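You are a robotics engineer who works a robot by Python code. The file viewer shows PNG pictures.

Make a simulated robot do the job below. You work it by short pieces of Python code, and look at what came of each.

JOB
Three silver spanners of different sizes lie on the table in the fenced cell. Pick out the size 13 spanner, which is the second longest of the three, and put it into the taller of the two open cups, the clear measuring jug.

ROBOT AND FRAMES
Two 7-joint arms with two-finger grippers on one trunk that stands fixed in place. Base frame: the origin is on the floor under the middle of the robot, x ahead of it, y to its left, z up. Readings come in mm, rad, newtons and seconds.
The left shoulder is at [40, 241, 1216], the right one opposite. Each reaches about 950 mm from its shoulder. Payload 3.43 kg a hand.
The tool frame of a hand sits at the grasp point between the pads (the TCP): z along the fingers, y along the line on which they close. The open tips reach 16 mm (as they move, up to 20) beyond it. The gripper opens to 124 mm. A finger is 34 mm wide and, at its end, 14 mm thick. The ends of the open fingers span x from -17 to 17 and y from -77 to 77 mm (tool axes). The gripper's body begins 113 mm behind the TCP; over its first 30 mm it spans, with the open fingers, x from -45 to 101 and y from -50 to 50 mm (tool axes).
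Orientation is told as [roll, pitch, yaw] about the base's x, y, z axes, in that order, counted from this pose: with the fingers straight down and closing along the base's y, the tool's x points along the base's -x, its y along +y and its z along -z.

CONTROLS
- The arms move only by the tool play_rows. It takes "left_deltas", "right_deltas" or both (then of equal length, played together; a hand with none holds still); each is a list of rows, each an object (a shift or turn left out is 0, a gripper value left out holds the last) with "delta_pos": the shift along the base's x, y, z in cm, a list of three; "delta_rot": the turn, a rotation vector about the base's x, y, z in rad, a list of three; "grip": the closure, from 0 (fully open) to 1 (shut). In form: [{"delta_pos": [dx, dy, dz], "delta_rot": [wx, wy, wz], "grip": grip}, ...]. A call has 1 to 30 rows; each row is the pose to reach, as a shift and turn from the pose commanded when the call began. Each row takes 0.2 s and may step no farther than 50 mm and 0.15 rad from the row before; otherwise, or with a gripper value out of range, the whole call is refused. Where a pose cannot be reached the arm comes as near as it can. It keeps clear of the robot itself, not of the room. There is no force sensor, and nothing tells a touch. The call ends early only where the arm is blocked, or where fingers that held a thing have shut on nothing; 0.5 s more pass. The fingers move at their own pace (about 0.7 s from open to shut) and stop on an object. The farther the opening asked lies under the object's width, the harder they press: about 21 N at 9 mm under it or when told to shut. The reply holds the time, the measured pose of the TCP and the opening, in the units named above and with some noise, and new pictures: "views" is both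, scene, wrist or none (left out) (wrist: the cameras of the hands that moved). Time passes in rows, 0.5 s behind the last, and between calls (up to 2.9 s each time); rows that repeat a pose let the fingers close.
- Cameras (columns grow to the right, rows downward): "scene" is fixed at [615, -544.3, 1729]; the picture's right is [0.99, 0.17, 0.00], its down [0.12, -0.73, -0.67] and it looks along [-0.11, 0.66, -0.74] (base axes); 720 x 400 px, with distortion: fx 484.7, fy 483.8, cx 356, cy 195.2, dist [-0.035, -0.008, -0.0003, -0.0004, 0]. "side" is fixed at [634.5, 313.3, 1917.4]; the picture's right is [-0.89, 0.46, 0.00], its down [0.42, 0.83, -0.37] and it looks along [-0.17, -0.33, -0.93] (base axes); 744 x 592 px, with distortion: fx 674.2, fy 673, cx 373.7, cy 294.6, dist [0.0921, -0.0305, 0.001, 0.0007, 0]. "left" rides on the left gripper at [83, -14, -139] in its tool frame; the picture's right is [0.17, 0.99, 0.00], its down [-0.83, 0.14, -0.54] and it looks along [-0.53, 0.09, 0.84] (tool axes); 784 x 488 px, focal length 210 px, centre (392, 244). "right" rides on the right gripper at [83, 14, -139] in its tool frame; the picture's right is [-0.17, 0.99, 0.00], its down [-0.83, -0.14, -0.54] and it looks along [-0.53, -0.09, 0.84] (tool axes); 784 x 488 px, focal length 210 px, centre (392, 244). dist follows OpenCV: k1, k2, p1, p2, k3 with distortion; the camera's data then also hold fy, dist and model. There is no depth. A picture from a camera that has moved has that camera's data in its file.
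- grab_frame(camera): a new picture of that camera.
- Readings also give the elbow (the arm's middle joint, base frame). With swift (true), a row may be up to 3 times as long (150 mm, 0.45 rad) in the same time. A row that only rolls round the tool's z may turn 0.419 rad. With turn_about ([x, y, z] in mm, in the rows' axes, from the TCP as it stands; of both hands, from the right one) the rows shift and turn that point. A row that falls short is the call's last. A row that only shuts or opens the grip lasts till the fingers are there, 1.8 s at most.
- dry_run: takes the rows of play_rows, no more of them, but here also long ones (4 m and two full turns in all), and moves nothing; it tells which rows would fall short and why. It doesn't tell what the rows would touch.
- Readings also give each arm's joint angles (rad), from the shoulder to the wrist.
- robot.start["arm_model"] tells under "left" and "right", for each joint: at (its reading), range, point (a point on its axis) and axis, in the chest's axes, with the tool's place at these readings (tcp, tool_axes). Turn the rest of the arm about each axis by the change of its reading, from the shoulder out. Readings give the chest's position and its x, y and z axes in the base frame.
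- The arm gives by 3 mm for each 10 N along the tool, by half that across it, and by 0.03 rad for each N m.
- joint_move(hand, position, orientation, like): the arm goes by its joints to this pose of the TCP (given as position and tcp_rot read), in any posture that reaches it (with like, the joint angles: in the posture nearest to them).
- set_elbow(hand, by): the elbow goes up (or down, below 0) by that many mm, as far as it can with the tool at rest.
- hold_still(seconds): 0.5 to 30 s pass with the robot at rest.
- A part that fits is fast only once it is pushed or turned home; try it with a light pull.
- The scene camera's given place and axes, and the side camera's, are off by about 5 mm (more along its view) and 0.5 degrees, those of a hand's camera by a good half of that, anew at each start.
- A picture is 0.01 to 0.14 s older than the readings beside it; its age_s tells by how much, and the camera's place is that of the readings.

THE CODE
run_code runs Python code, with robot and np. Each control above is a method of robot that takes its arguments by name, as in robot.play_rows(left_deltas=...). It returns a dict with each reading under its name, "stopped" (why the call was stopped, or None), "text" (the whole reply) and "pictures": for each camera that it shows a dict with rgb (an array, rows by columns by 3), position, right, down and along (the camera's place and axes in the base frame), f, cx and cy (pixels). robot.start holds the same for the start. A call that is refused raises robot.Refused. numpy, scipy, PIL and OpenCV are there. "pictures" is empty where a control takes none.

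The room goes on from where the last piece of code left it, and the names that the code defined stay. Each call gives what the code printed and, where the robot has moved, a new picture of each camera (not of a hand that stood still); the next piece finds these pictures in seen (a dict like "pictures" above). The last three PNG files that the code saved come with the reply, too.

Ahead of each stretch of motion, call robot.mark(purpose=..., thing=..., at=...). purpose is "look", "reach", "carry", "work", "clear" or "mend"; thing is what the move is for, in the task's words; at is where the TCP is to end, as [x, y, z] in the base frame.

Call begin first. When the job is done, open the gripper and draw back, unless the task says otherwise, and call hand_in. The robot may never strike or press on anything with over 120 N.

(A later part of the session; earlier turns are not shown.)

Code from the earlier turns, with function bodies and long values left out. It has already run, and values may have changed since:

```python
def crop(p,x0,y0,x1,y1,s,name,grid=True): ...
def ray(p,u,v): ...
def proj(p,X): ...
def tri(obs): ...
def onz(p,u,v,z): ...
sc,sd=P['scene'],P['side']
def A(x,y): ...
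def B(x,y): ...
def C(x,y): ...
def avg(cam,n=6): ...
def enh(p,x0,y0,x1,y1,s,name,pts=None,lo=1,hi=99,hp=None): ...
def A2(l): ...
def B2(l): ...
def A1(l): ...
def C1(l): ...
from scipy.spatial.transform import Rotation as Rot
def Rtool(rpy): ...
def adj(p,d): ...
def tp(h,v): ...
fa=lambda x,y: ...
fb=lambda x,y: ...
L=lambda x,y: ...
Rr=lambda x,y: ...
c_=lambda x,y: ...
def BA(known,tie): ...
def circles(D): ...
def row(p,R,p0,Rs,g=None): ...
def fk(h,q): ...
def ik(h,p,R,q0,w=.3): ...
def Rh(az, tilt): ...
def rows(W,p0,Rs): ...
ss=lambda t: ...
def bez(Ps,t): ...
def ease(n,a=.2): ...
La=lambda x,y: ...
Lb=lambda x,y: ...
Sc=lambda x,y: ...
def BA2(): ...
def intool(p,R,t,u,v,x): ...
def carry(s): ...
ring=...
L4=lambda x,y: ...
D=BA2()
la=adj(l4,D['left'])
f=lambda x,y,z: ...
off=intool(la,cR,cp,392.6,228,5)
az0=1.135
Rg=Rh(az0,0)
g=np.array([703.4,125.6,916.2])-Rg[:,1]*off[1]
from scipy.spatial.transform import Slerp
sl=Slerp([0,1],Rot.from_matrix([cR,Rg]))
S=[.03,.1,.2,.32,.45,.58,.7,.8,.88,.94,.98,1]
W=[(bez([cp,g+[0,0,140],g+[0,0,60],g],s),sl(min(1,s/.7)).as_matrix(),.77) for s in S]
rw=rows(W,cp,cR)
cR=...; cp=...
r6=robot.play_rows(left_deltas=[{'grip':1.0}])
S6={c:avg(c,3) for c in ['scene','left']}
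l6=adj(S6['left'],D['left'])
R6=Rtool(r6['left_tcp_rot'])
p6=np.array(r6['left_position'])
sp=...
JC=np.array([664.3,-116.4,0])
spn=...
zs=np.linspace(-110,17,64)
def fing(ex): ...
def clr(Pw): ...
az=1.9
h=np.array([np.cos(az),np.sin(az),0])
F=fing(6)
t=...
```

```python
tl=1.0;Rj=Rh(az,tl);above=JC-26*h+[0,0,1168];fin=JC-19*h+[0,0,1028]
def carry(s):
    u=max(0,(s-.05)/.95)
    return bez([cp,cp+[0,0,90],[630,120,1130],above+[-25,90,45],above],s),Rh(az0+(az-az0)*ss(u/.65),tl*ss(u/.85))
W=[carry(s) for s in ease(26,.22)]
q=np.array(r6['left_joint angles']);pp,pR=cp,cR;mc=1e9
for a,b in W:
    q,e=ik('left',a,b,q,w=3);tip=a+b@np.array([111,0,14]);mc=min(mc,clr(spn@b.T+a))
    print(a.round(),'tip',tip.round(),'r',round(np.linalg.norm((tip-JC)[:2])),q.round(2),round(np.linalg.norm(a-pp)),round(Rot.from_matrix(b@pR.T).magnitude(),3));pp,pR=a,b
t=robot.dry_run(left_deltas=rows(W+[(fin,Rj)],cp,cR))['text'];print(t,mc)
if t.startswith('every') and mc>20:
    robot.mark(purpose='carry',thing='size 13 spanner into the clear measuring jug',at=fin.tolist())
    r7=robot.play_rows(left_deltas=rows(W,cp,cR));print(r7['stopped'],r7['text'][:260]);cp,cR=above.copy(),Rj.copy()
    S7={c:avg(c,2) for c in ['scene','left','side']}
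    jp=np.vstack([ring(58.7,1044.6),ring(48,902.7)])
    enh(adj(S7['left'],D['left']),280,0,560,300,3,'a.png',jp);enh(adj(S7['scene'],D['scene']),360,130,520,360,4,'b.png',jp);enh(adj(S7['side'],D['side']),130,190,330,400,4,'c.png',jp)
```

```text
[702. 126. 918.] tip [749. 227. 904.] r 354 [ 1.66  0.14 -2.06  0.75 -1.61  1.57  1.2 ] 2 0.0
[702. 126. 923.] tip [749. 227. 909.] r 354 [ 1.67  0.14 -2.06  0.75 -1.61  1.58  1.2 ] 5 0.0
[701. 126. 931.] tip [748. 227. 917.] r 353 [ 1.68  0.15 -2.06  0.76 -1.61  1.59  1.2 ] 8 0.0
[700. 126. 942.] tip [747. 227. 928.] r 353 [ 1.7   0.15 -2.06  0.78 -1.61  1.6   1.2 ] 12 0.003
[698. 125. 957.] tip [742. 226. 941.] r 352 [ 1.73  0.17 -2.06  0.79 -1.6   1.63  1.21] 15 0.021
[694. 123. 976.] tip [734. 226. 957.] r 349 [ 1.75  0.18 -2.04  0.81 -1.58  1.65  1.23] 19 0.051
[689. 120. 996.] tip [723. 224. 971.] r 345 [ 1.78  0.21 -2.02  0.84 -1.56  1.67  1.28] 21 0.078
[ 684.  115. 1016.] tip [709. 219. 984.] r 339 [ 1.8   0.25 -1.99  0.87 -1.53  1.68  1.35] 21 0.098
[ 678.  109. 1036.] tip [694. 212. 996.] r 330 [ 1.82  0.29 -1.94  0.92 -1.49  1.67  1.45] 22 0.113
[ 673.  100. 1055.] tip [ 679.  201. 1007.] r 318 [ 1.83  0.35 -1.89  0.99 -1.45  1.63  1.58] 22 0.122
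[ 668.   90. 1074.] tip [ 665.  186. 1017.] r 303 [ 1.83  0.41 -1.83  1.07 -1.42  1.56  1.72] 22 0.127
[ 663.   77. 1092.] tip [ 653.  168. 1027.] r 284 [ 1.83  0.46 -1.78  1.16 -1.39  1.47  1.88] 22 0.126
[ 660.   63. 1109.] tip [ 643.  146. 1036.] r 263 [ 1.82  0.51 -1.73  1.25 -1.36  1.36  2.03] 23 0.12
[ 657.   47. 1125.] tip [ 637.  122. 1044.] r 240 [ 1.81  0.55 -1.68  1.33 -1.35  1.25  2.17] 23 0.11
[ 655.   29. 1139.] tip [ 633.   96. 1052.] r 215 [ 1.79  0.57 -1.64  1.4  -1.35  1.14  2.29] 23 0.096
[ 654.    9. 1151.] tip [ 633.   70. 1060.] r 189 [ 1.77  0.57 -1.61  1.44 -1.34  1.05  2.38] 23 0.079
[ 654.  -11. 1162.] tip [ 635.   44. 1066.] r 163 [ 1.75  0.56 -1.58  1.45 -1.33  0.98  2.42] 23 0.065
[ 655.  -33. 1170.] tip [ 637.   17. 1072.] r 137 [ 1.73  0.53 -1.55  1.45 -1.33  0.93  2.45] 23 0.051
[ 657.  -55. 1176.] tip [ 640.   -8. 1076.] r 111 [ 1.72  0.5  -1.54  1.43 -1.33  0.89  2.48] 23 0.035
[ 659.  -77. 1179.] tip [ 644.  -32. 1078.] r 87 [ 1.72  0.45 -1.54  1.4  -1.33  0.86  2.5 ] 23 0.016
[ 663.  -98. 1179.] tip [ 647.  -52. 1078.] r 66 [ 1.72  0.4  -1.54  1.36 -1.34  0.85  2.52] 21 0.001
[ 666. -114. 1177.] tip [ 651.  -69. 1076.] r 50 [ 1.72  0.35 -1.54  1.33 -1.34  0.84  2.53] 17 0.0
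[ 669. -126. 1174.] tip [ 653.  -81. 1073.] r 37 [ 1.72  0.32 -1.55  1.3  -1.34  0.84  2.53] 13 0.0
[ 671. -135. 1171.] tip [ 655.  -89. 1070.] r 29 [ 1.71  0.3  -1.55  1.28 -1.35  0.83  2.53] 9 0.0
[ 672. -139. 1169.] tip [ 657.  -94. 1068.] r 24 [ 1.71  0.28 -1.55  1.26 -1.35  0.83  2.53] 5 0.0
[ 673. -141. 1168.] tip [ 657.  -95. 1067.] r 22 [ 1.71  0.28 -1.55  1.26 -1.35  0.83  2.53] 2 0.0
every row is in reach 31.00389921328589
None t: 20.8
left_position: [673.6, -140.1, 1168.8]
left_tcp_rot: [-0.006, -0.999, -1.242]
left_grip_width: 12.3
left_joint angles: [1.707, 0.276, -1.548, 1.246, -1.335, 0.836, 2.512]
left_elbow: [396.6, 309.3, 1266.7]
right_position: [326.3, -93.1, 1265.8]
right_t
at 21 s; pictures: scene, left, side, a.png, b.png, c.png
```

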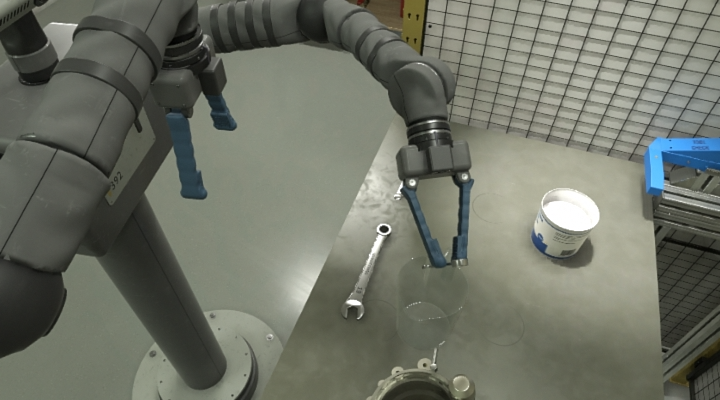

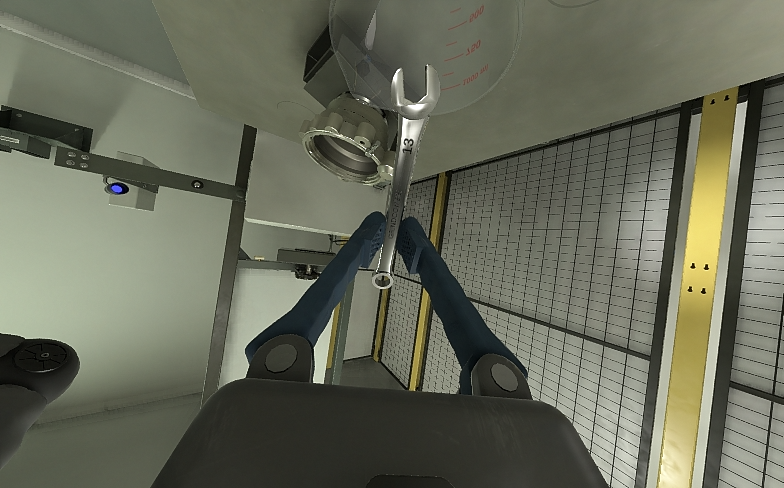

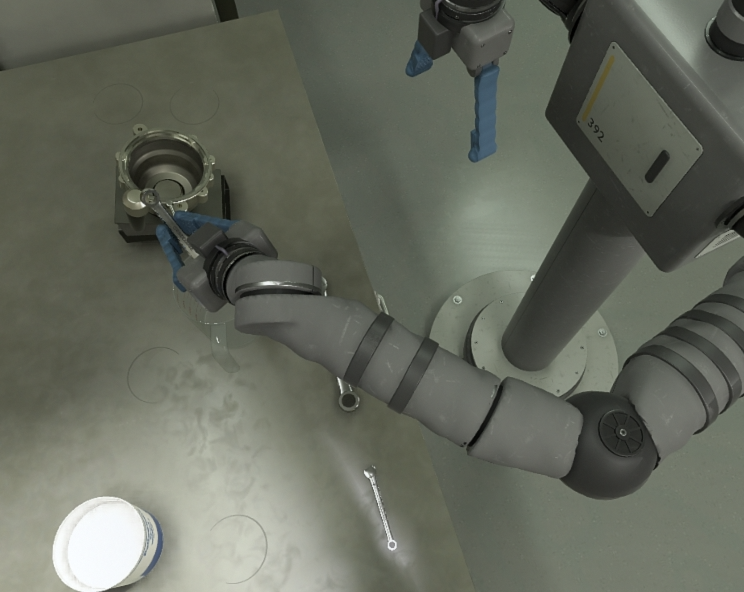

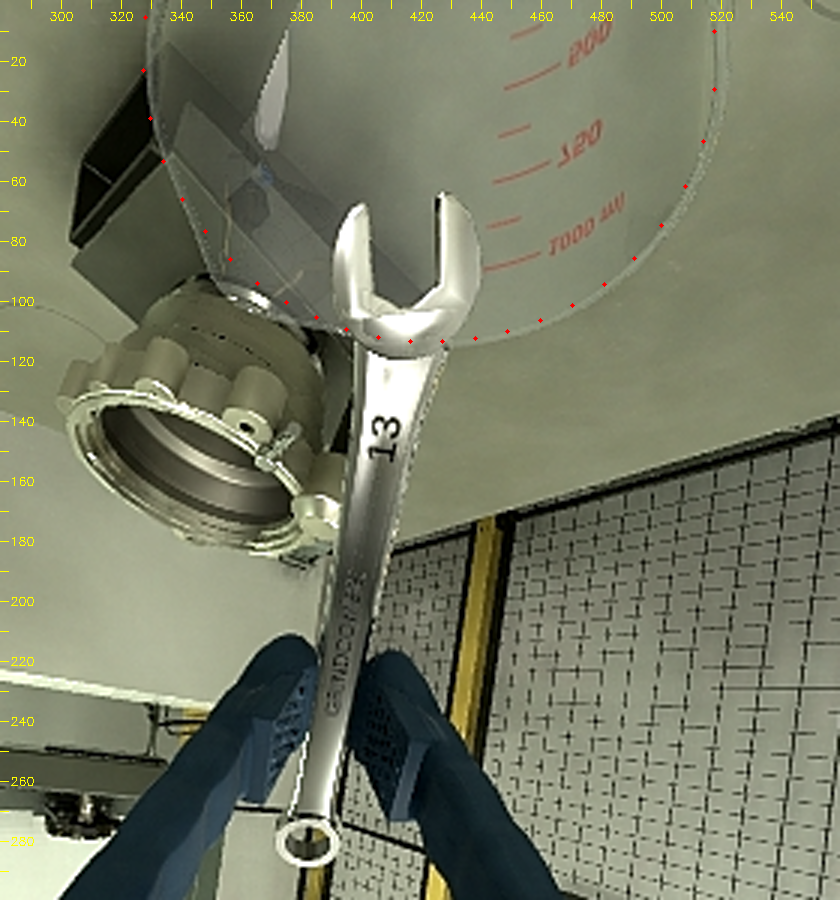

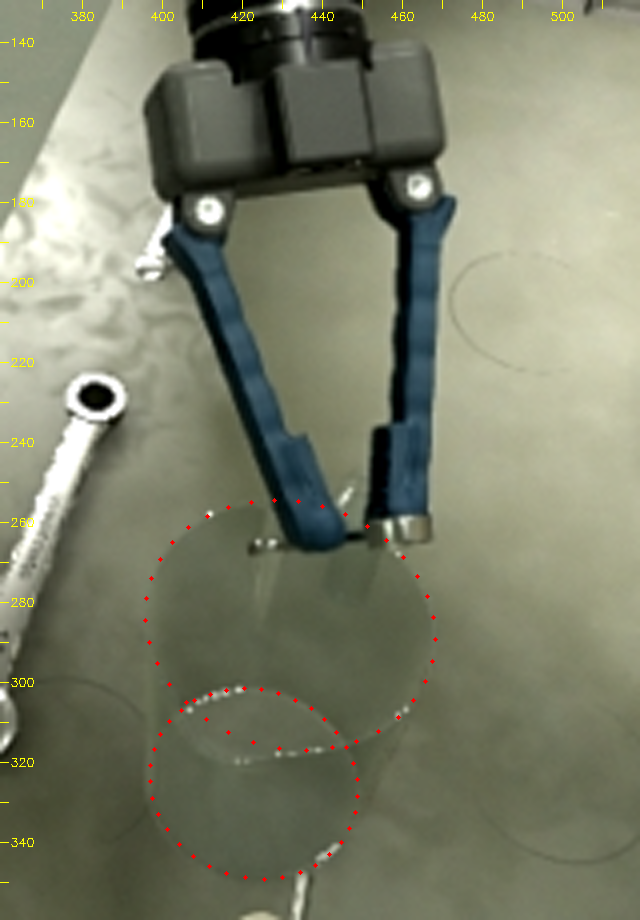

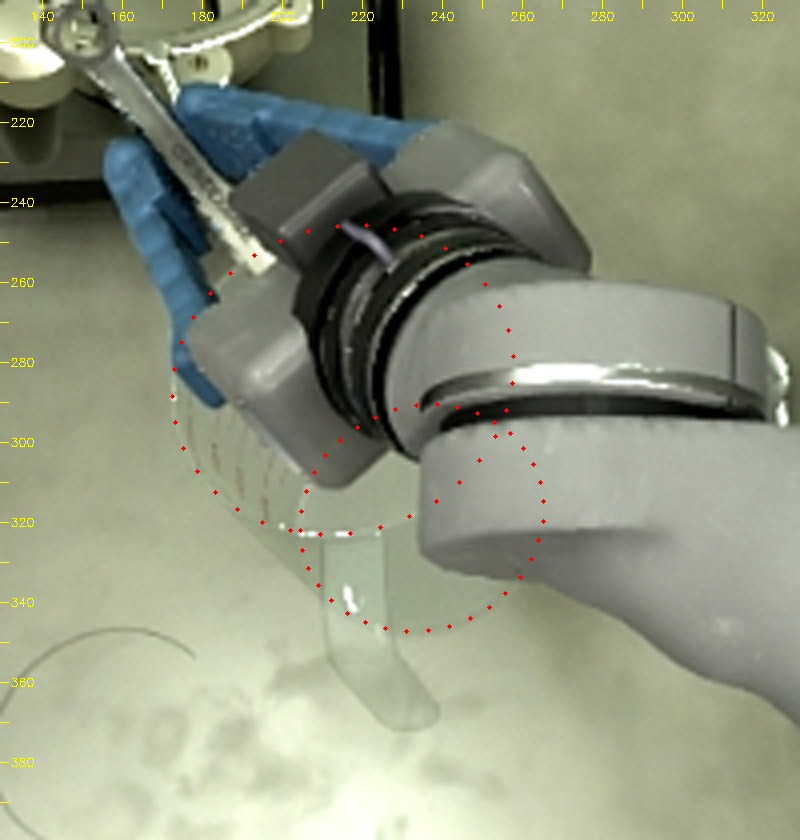

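```python
sa,sb=adj(sc,D['scene']),adj(sd,D['side'])
bolt=tri([(sa,435.3,347.5),(sb,174.8,219.5)]);print(bolt)
W=[(cp+(fin-cp)*s,Rj) for s in ease(11,.3)]
gap=min(np.linalg.norm(spn@Rj.T+a-bolt[0],axis=1).min() for a,b in W);print(gap,min(clr(spn@Rj.T+a) for a,b in W))
if gap>15:
    robot.mark(purpose='carry',thing='size 13 spanner into the clear measuring jug',at=fin.tolist())
    r8=robot.play_rows(left_deltas=rows(W,cp,cR));print(r8['stopped'],r8['text'][:200]);cp=fin.copy()
    S8={c:avg(c,2) for c in ['scene','left','side']}
    enh(adj(S8['left'],D['left']),200,0,620,340,3,'a.png',jp);enh(adj(S8['scene'],D['scene']),360,180,520,380,4,'b.png',jp);enh(adj(S8['side'],D['side']),130,190,330,400,4,'c.png',jp)
```

```text
(array([ 676.2, -229.7, 1055.8]), [0.8, 0.8])
50.998776435293465 5.126939727057427
None t: 23.4
left_position: [672.4, -135.0, 1027.6]
left_tcp_rot: [-0.006, -1.001, -1.242]
left_grip_width: 12.3
left_joint angles: [1.489, 0.305, -1.597, 1.292, -1.377, 0.646, 2.475]
left_elbow: [397.0, 3
at 23 s; pictures: scene, left, side, a.png, b.png, c.png
```

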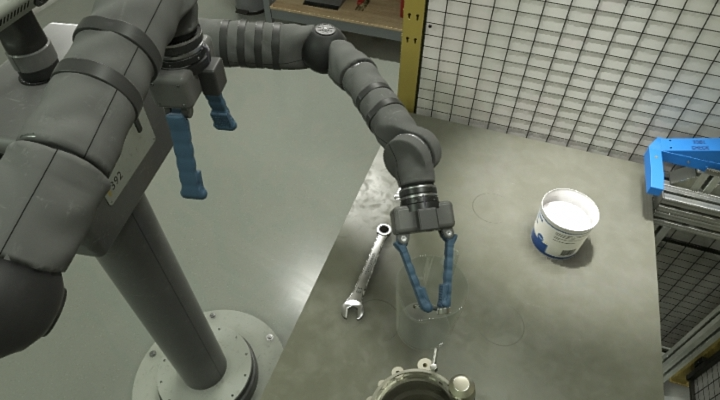

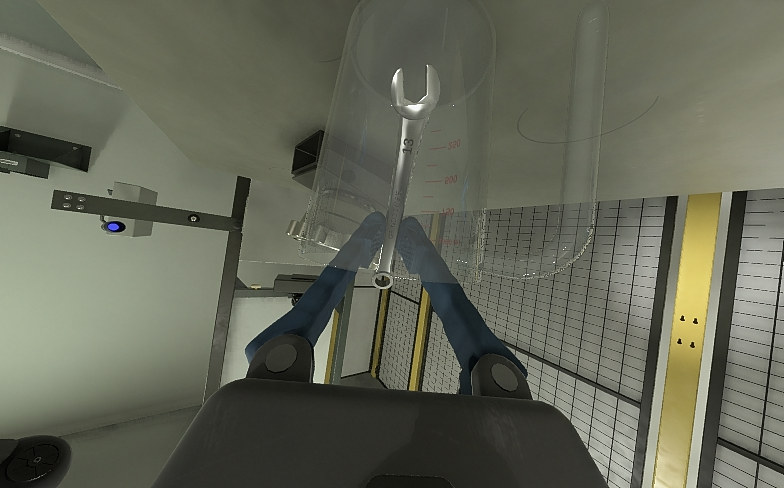

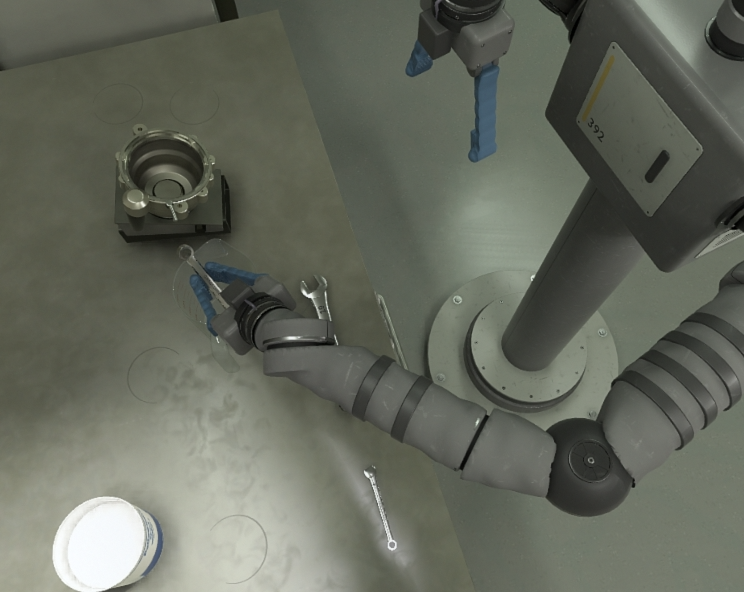

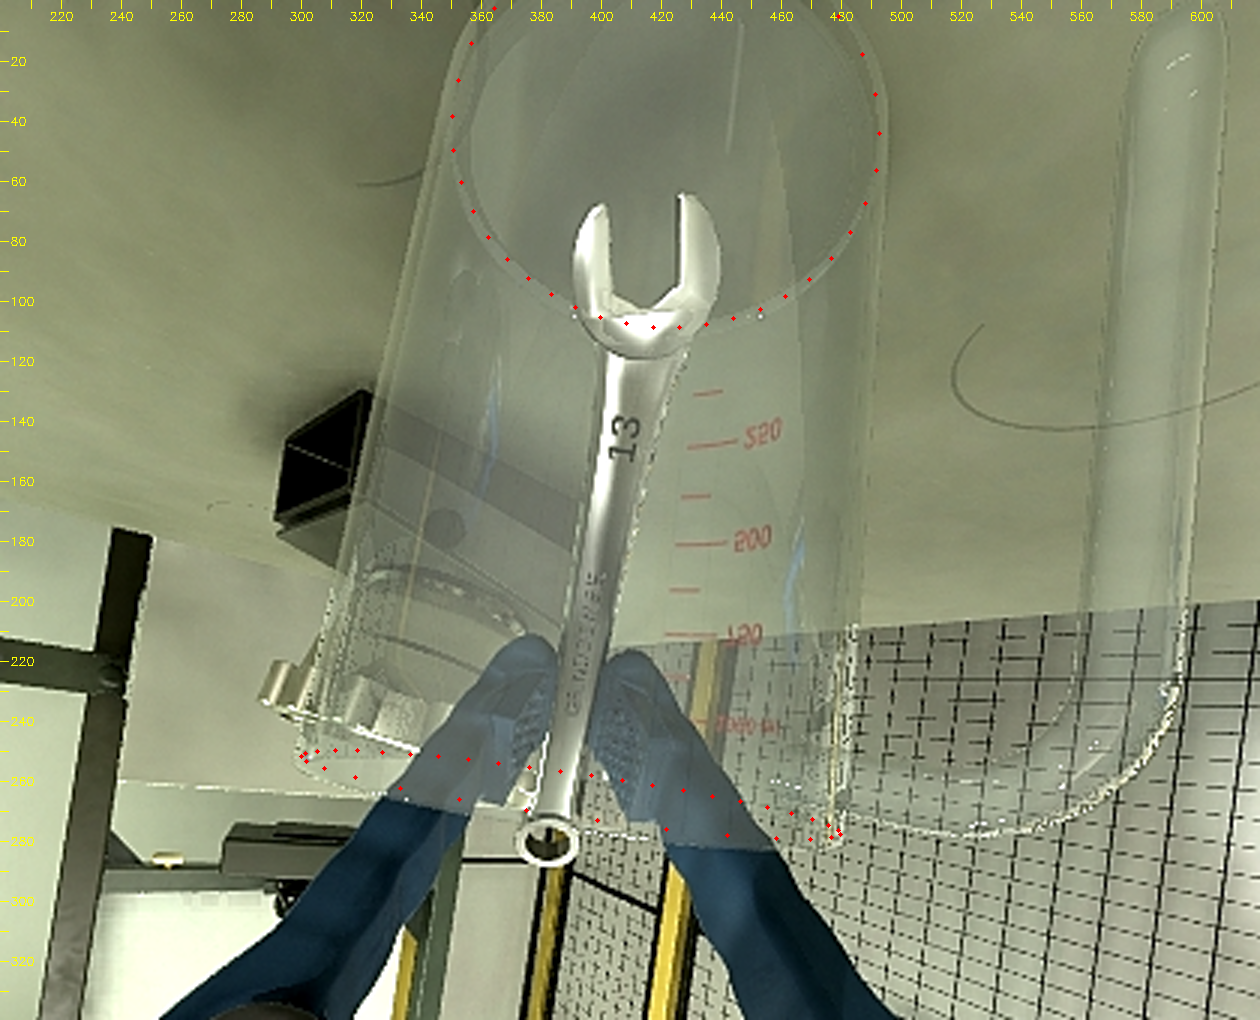

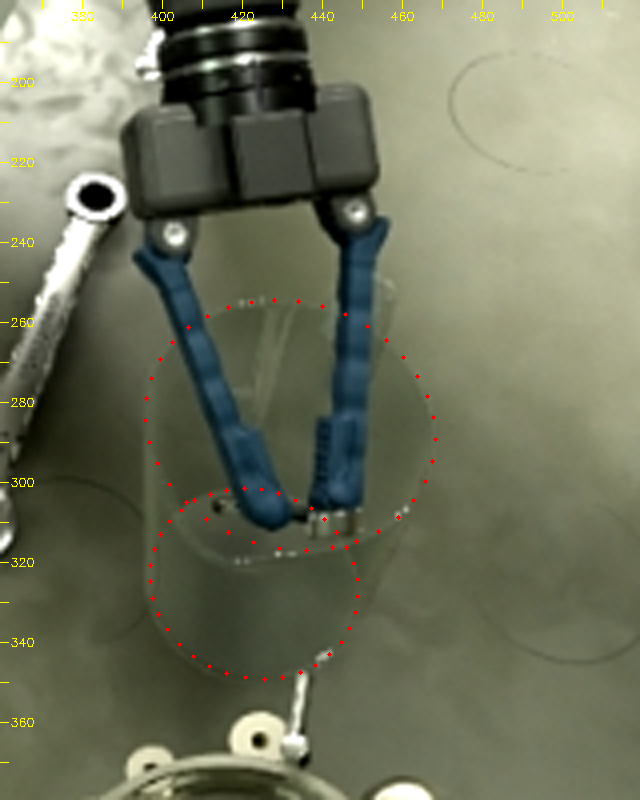

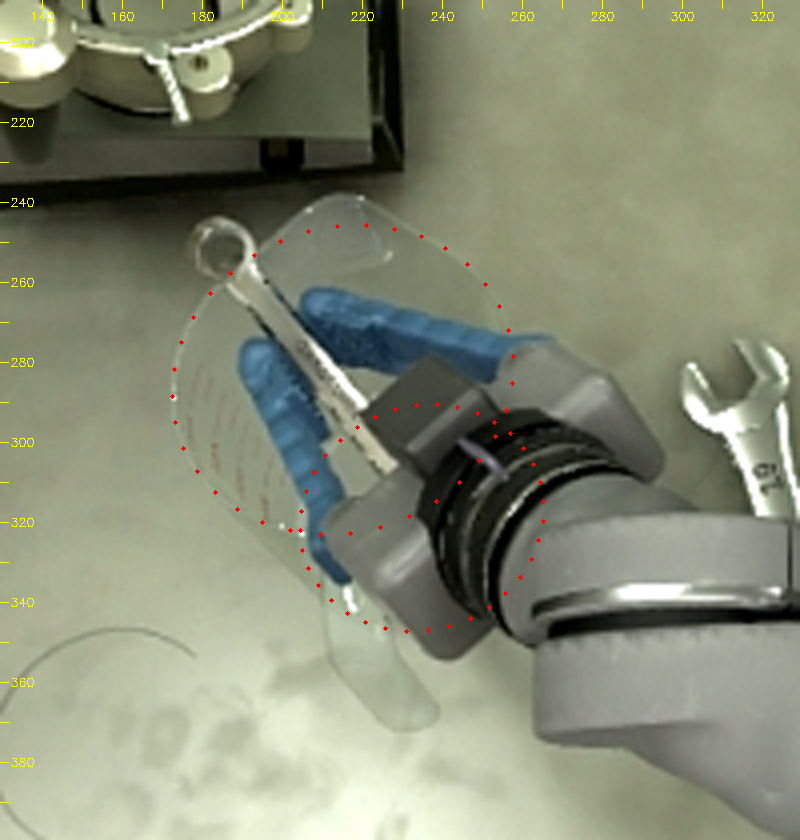

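```python
robot.mark(purpose='clear',thing='size 13 spanner',at=fin.tolist())
r9=robot.play_rows(left_deltas=[{'grip':.79}]);print(r9['stopped'],r9['text'][:200])
S9={c:avg(c,2) for c in ['scene','left','side']}
enh(adj(S9['left'],D['left']),200,0,620,340,3,'a.png',jp);enh(adj(S9['side'],D['side']),130,190,330,400,4,'c.png',jp);
```

```text
None t: 24.2
left_position: [672.4, -135.0, 1027.6]
left_tcp_rot: [-0.006, -0.998, -1.243]
left_grip_width: 26.2
left_joint angles: [1.489, 0.305, -1.597, 1.292, -1.377, 0.646, 2.475]
left_elbow: [397.0, 3
at 24 s; pictures: scene, left, side, a.png, c.png
```

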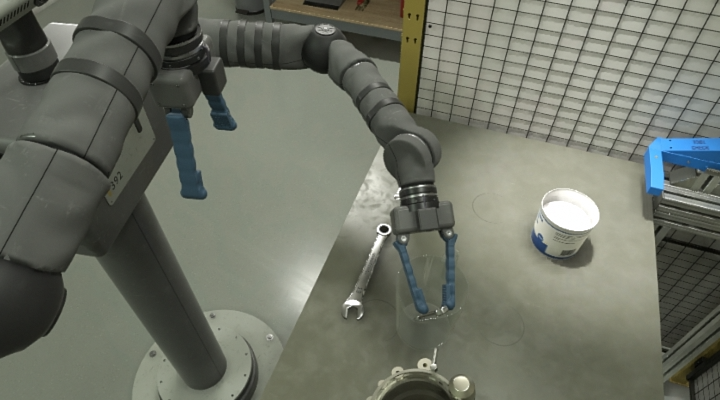

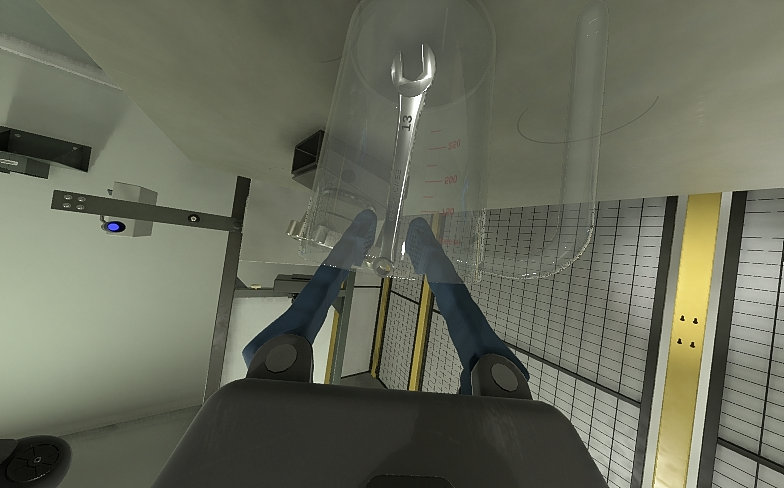

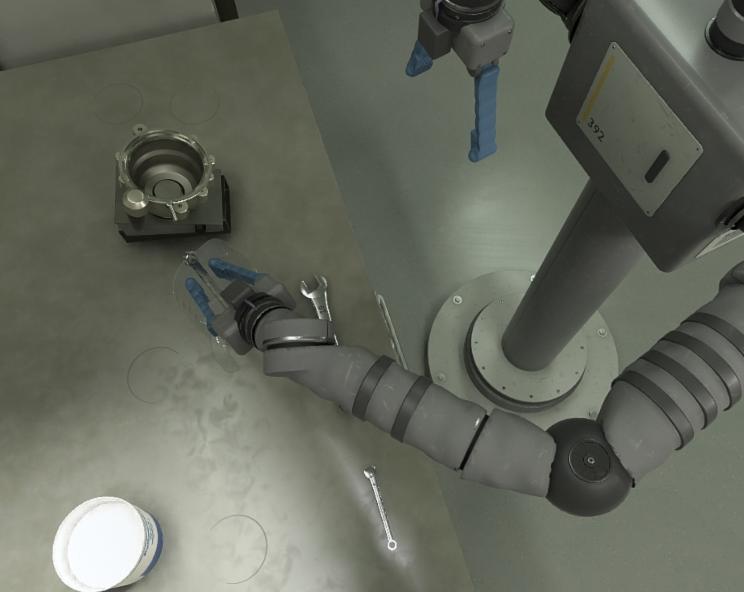

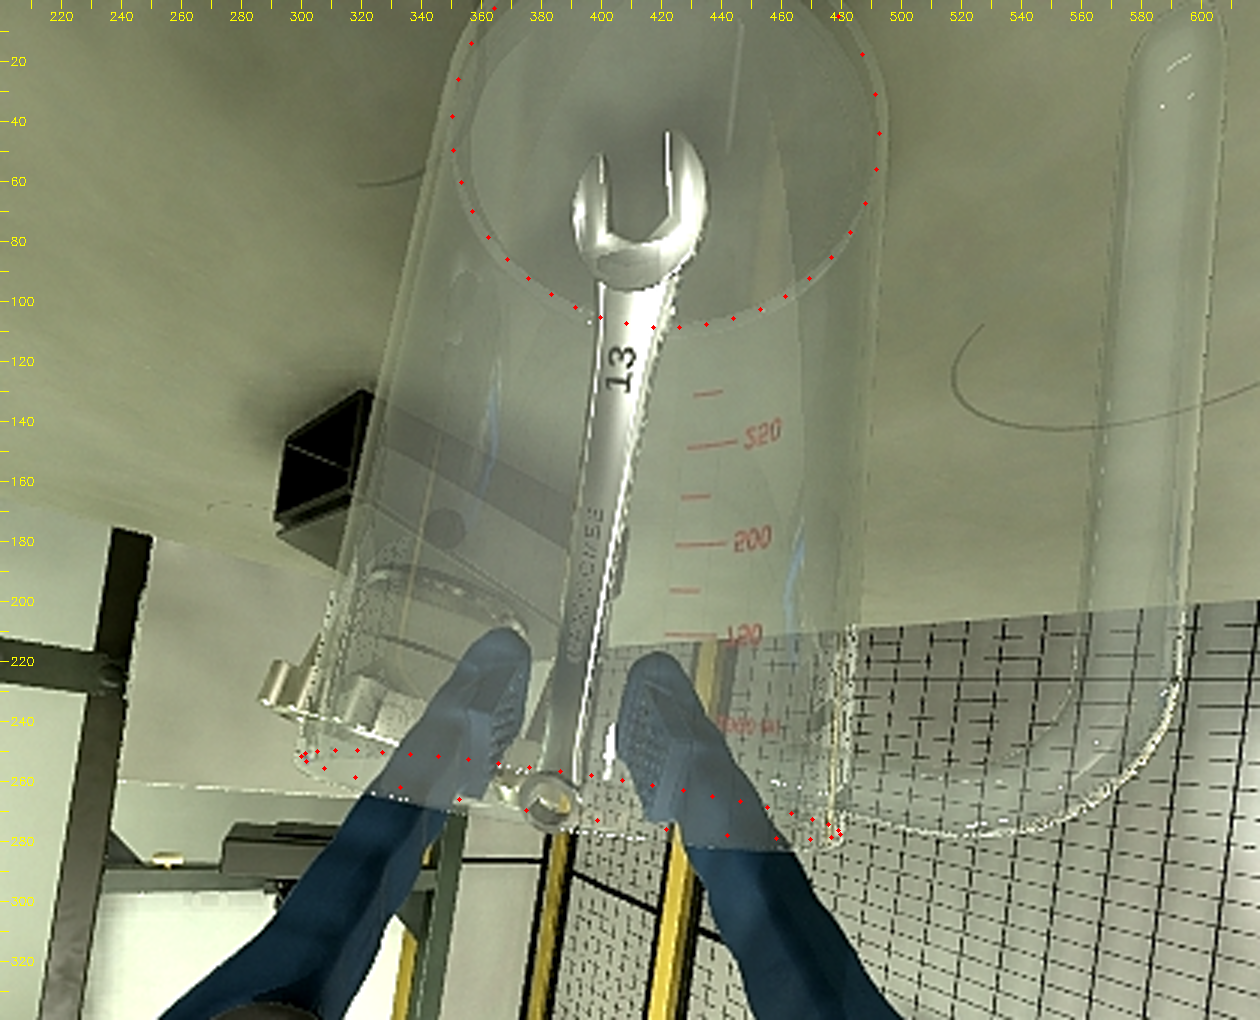

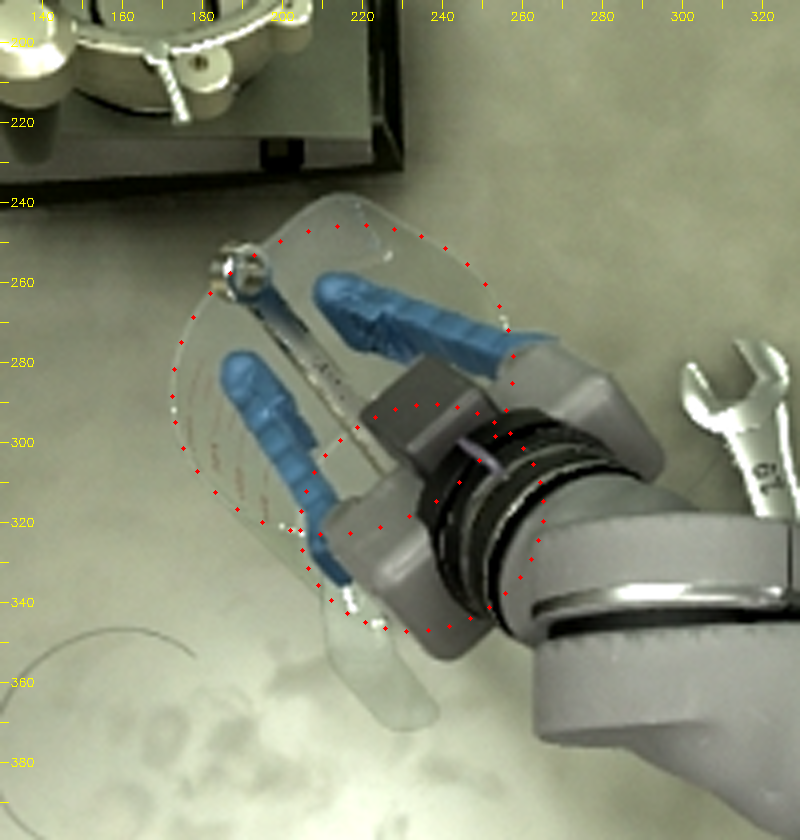

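```python
end=cp+150*h+[0,0,170]
W=[]
for s in ease(11,.3):
    p=bez([cp,cp+45*h+[0,0,100],end],s);W.append((p,Rj,.79 if p[2]<1120 else 0.0))
rw=rows(W,cp,cR);t=robot.dry_run(left_deltas=rw)['text'];print(t,[round(clr(fing(7)@Rj.T+w[0])) for w in W])
if t.startswith('every'):
    robot.mark(purpose='clear',thing='clear measuring jug',at=end.tolist())
    r10=robot.play_rows(left_deltas=rw);print(r10['stopped'],r10['text'][:200]);cp=end
    SA={c:avg(c,3) for c in ['scene','side']}
    enh(adj(SA['scene'],D['scene']),360,220,520,380,4,'b.png',jp);enh(adj(SA['side'],D['side']),130,190,330,400,4,'c.png',jp)
```

```text
every row is in reach [7, 13, 22, 33, 45, 63, 84, 109, 129, 142, 146]
None t: 26.9
left_position: [622.8, 7.2, 1199.3]
left_tcp_rot: [-0.003, -0.998, -1.237]
left_grip_width: 124.1
left_joint angles: [1.758, 0.684, -1.52, 1.611, -1.306, 0.92, 2.48]
left_elbow: [337.6, 449.2,
at 27 s; pictures: scene, left, side, b.png, c.png
```

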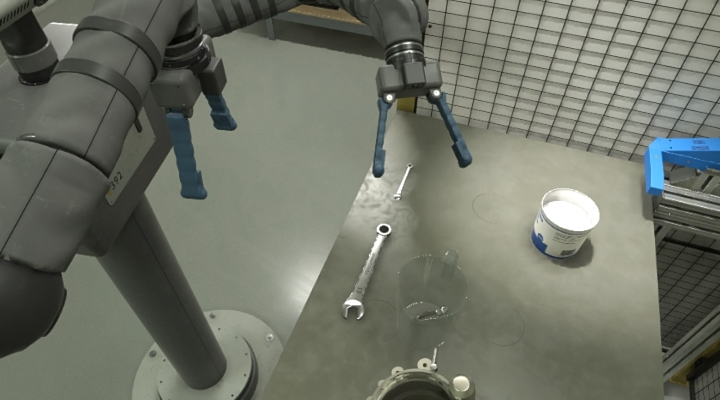

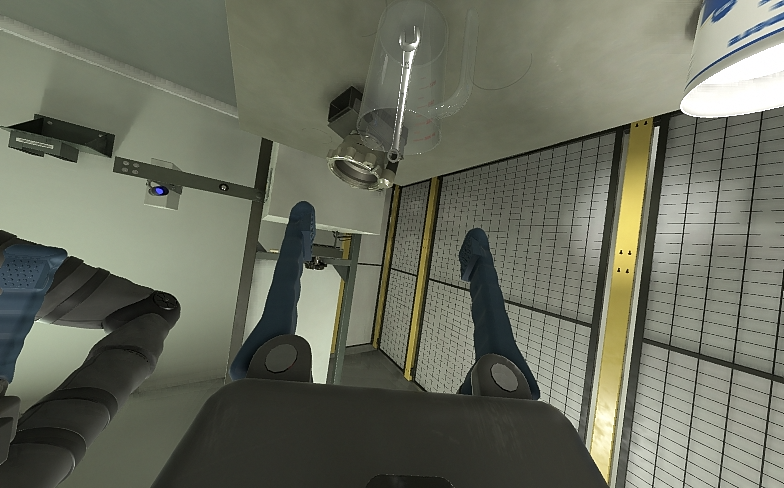

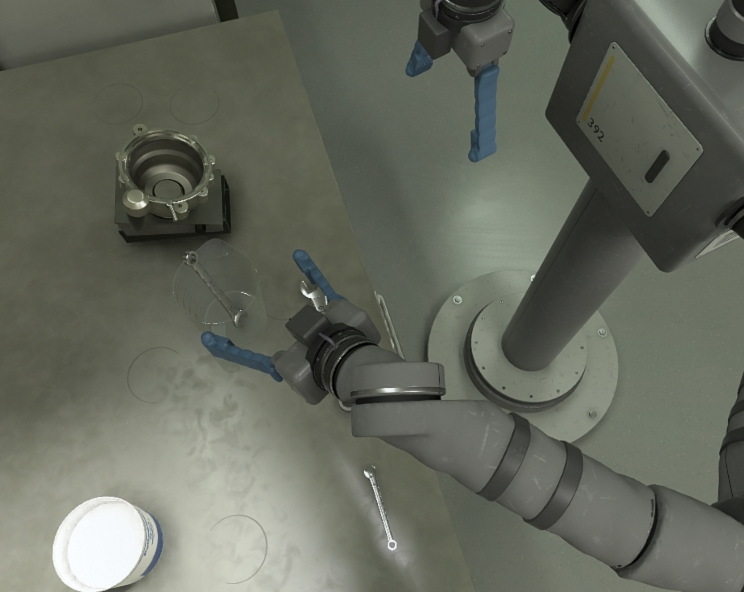

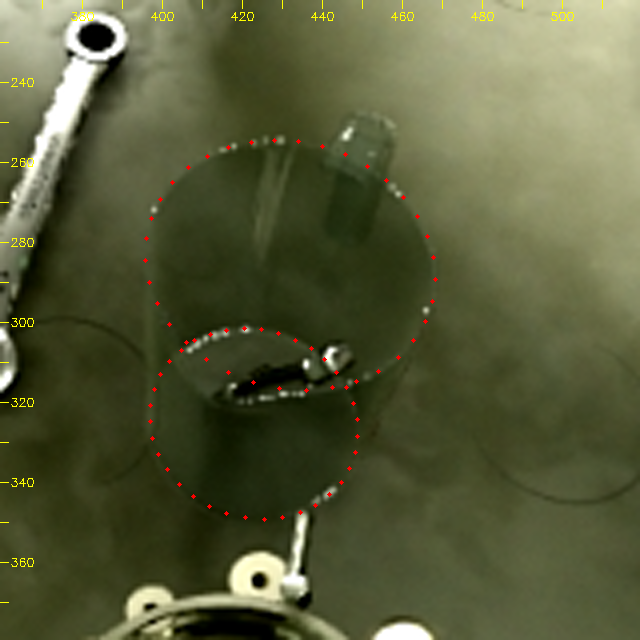

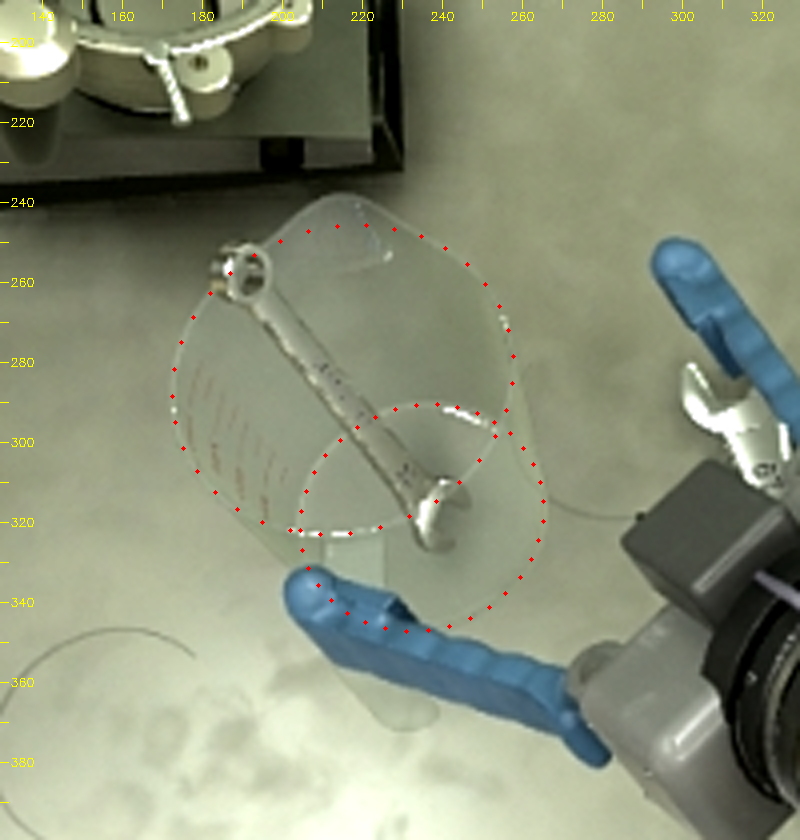

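Request:
hand_in()

```text
Handed in.
```

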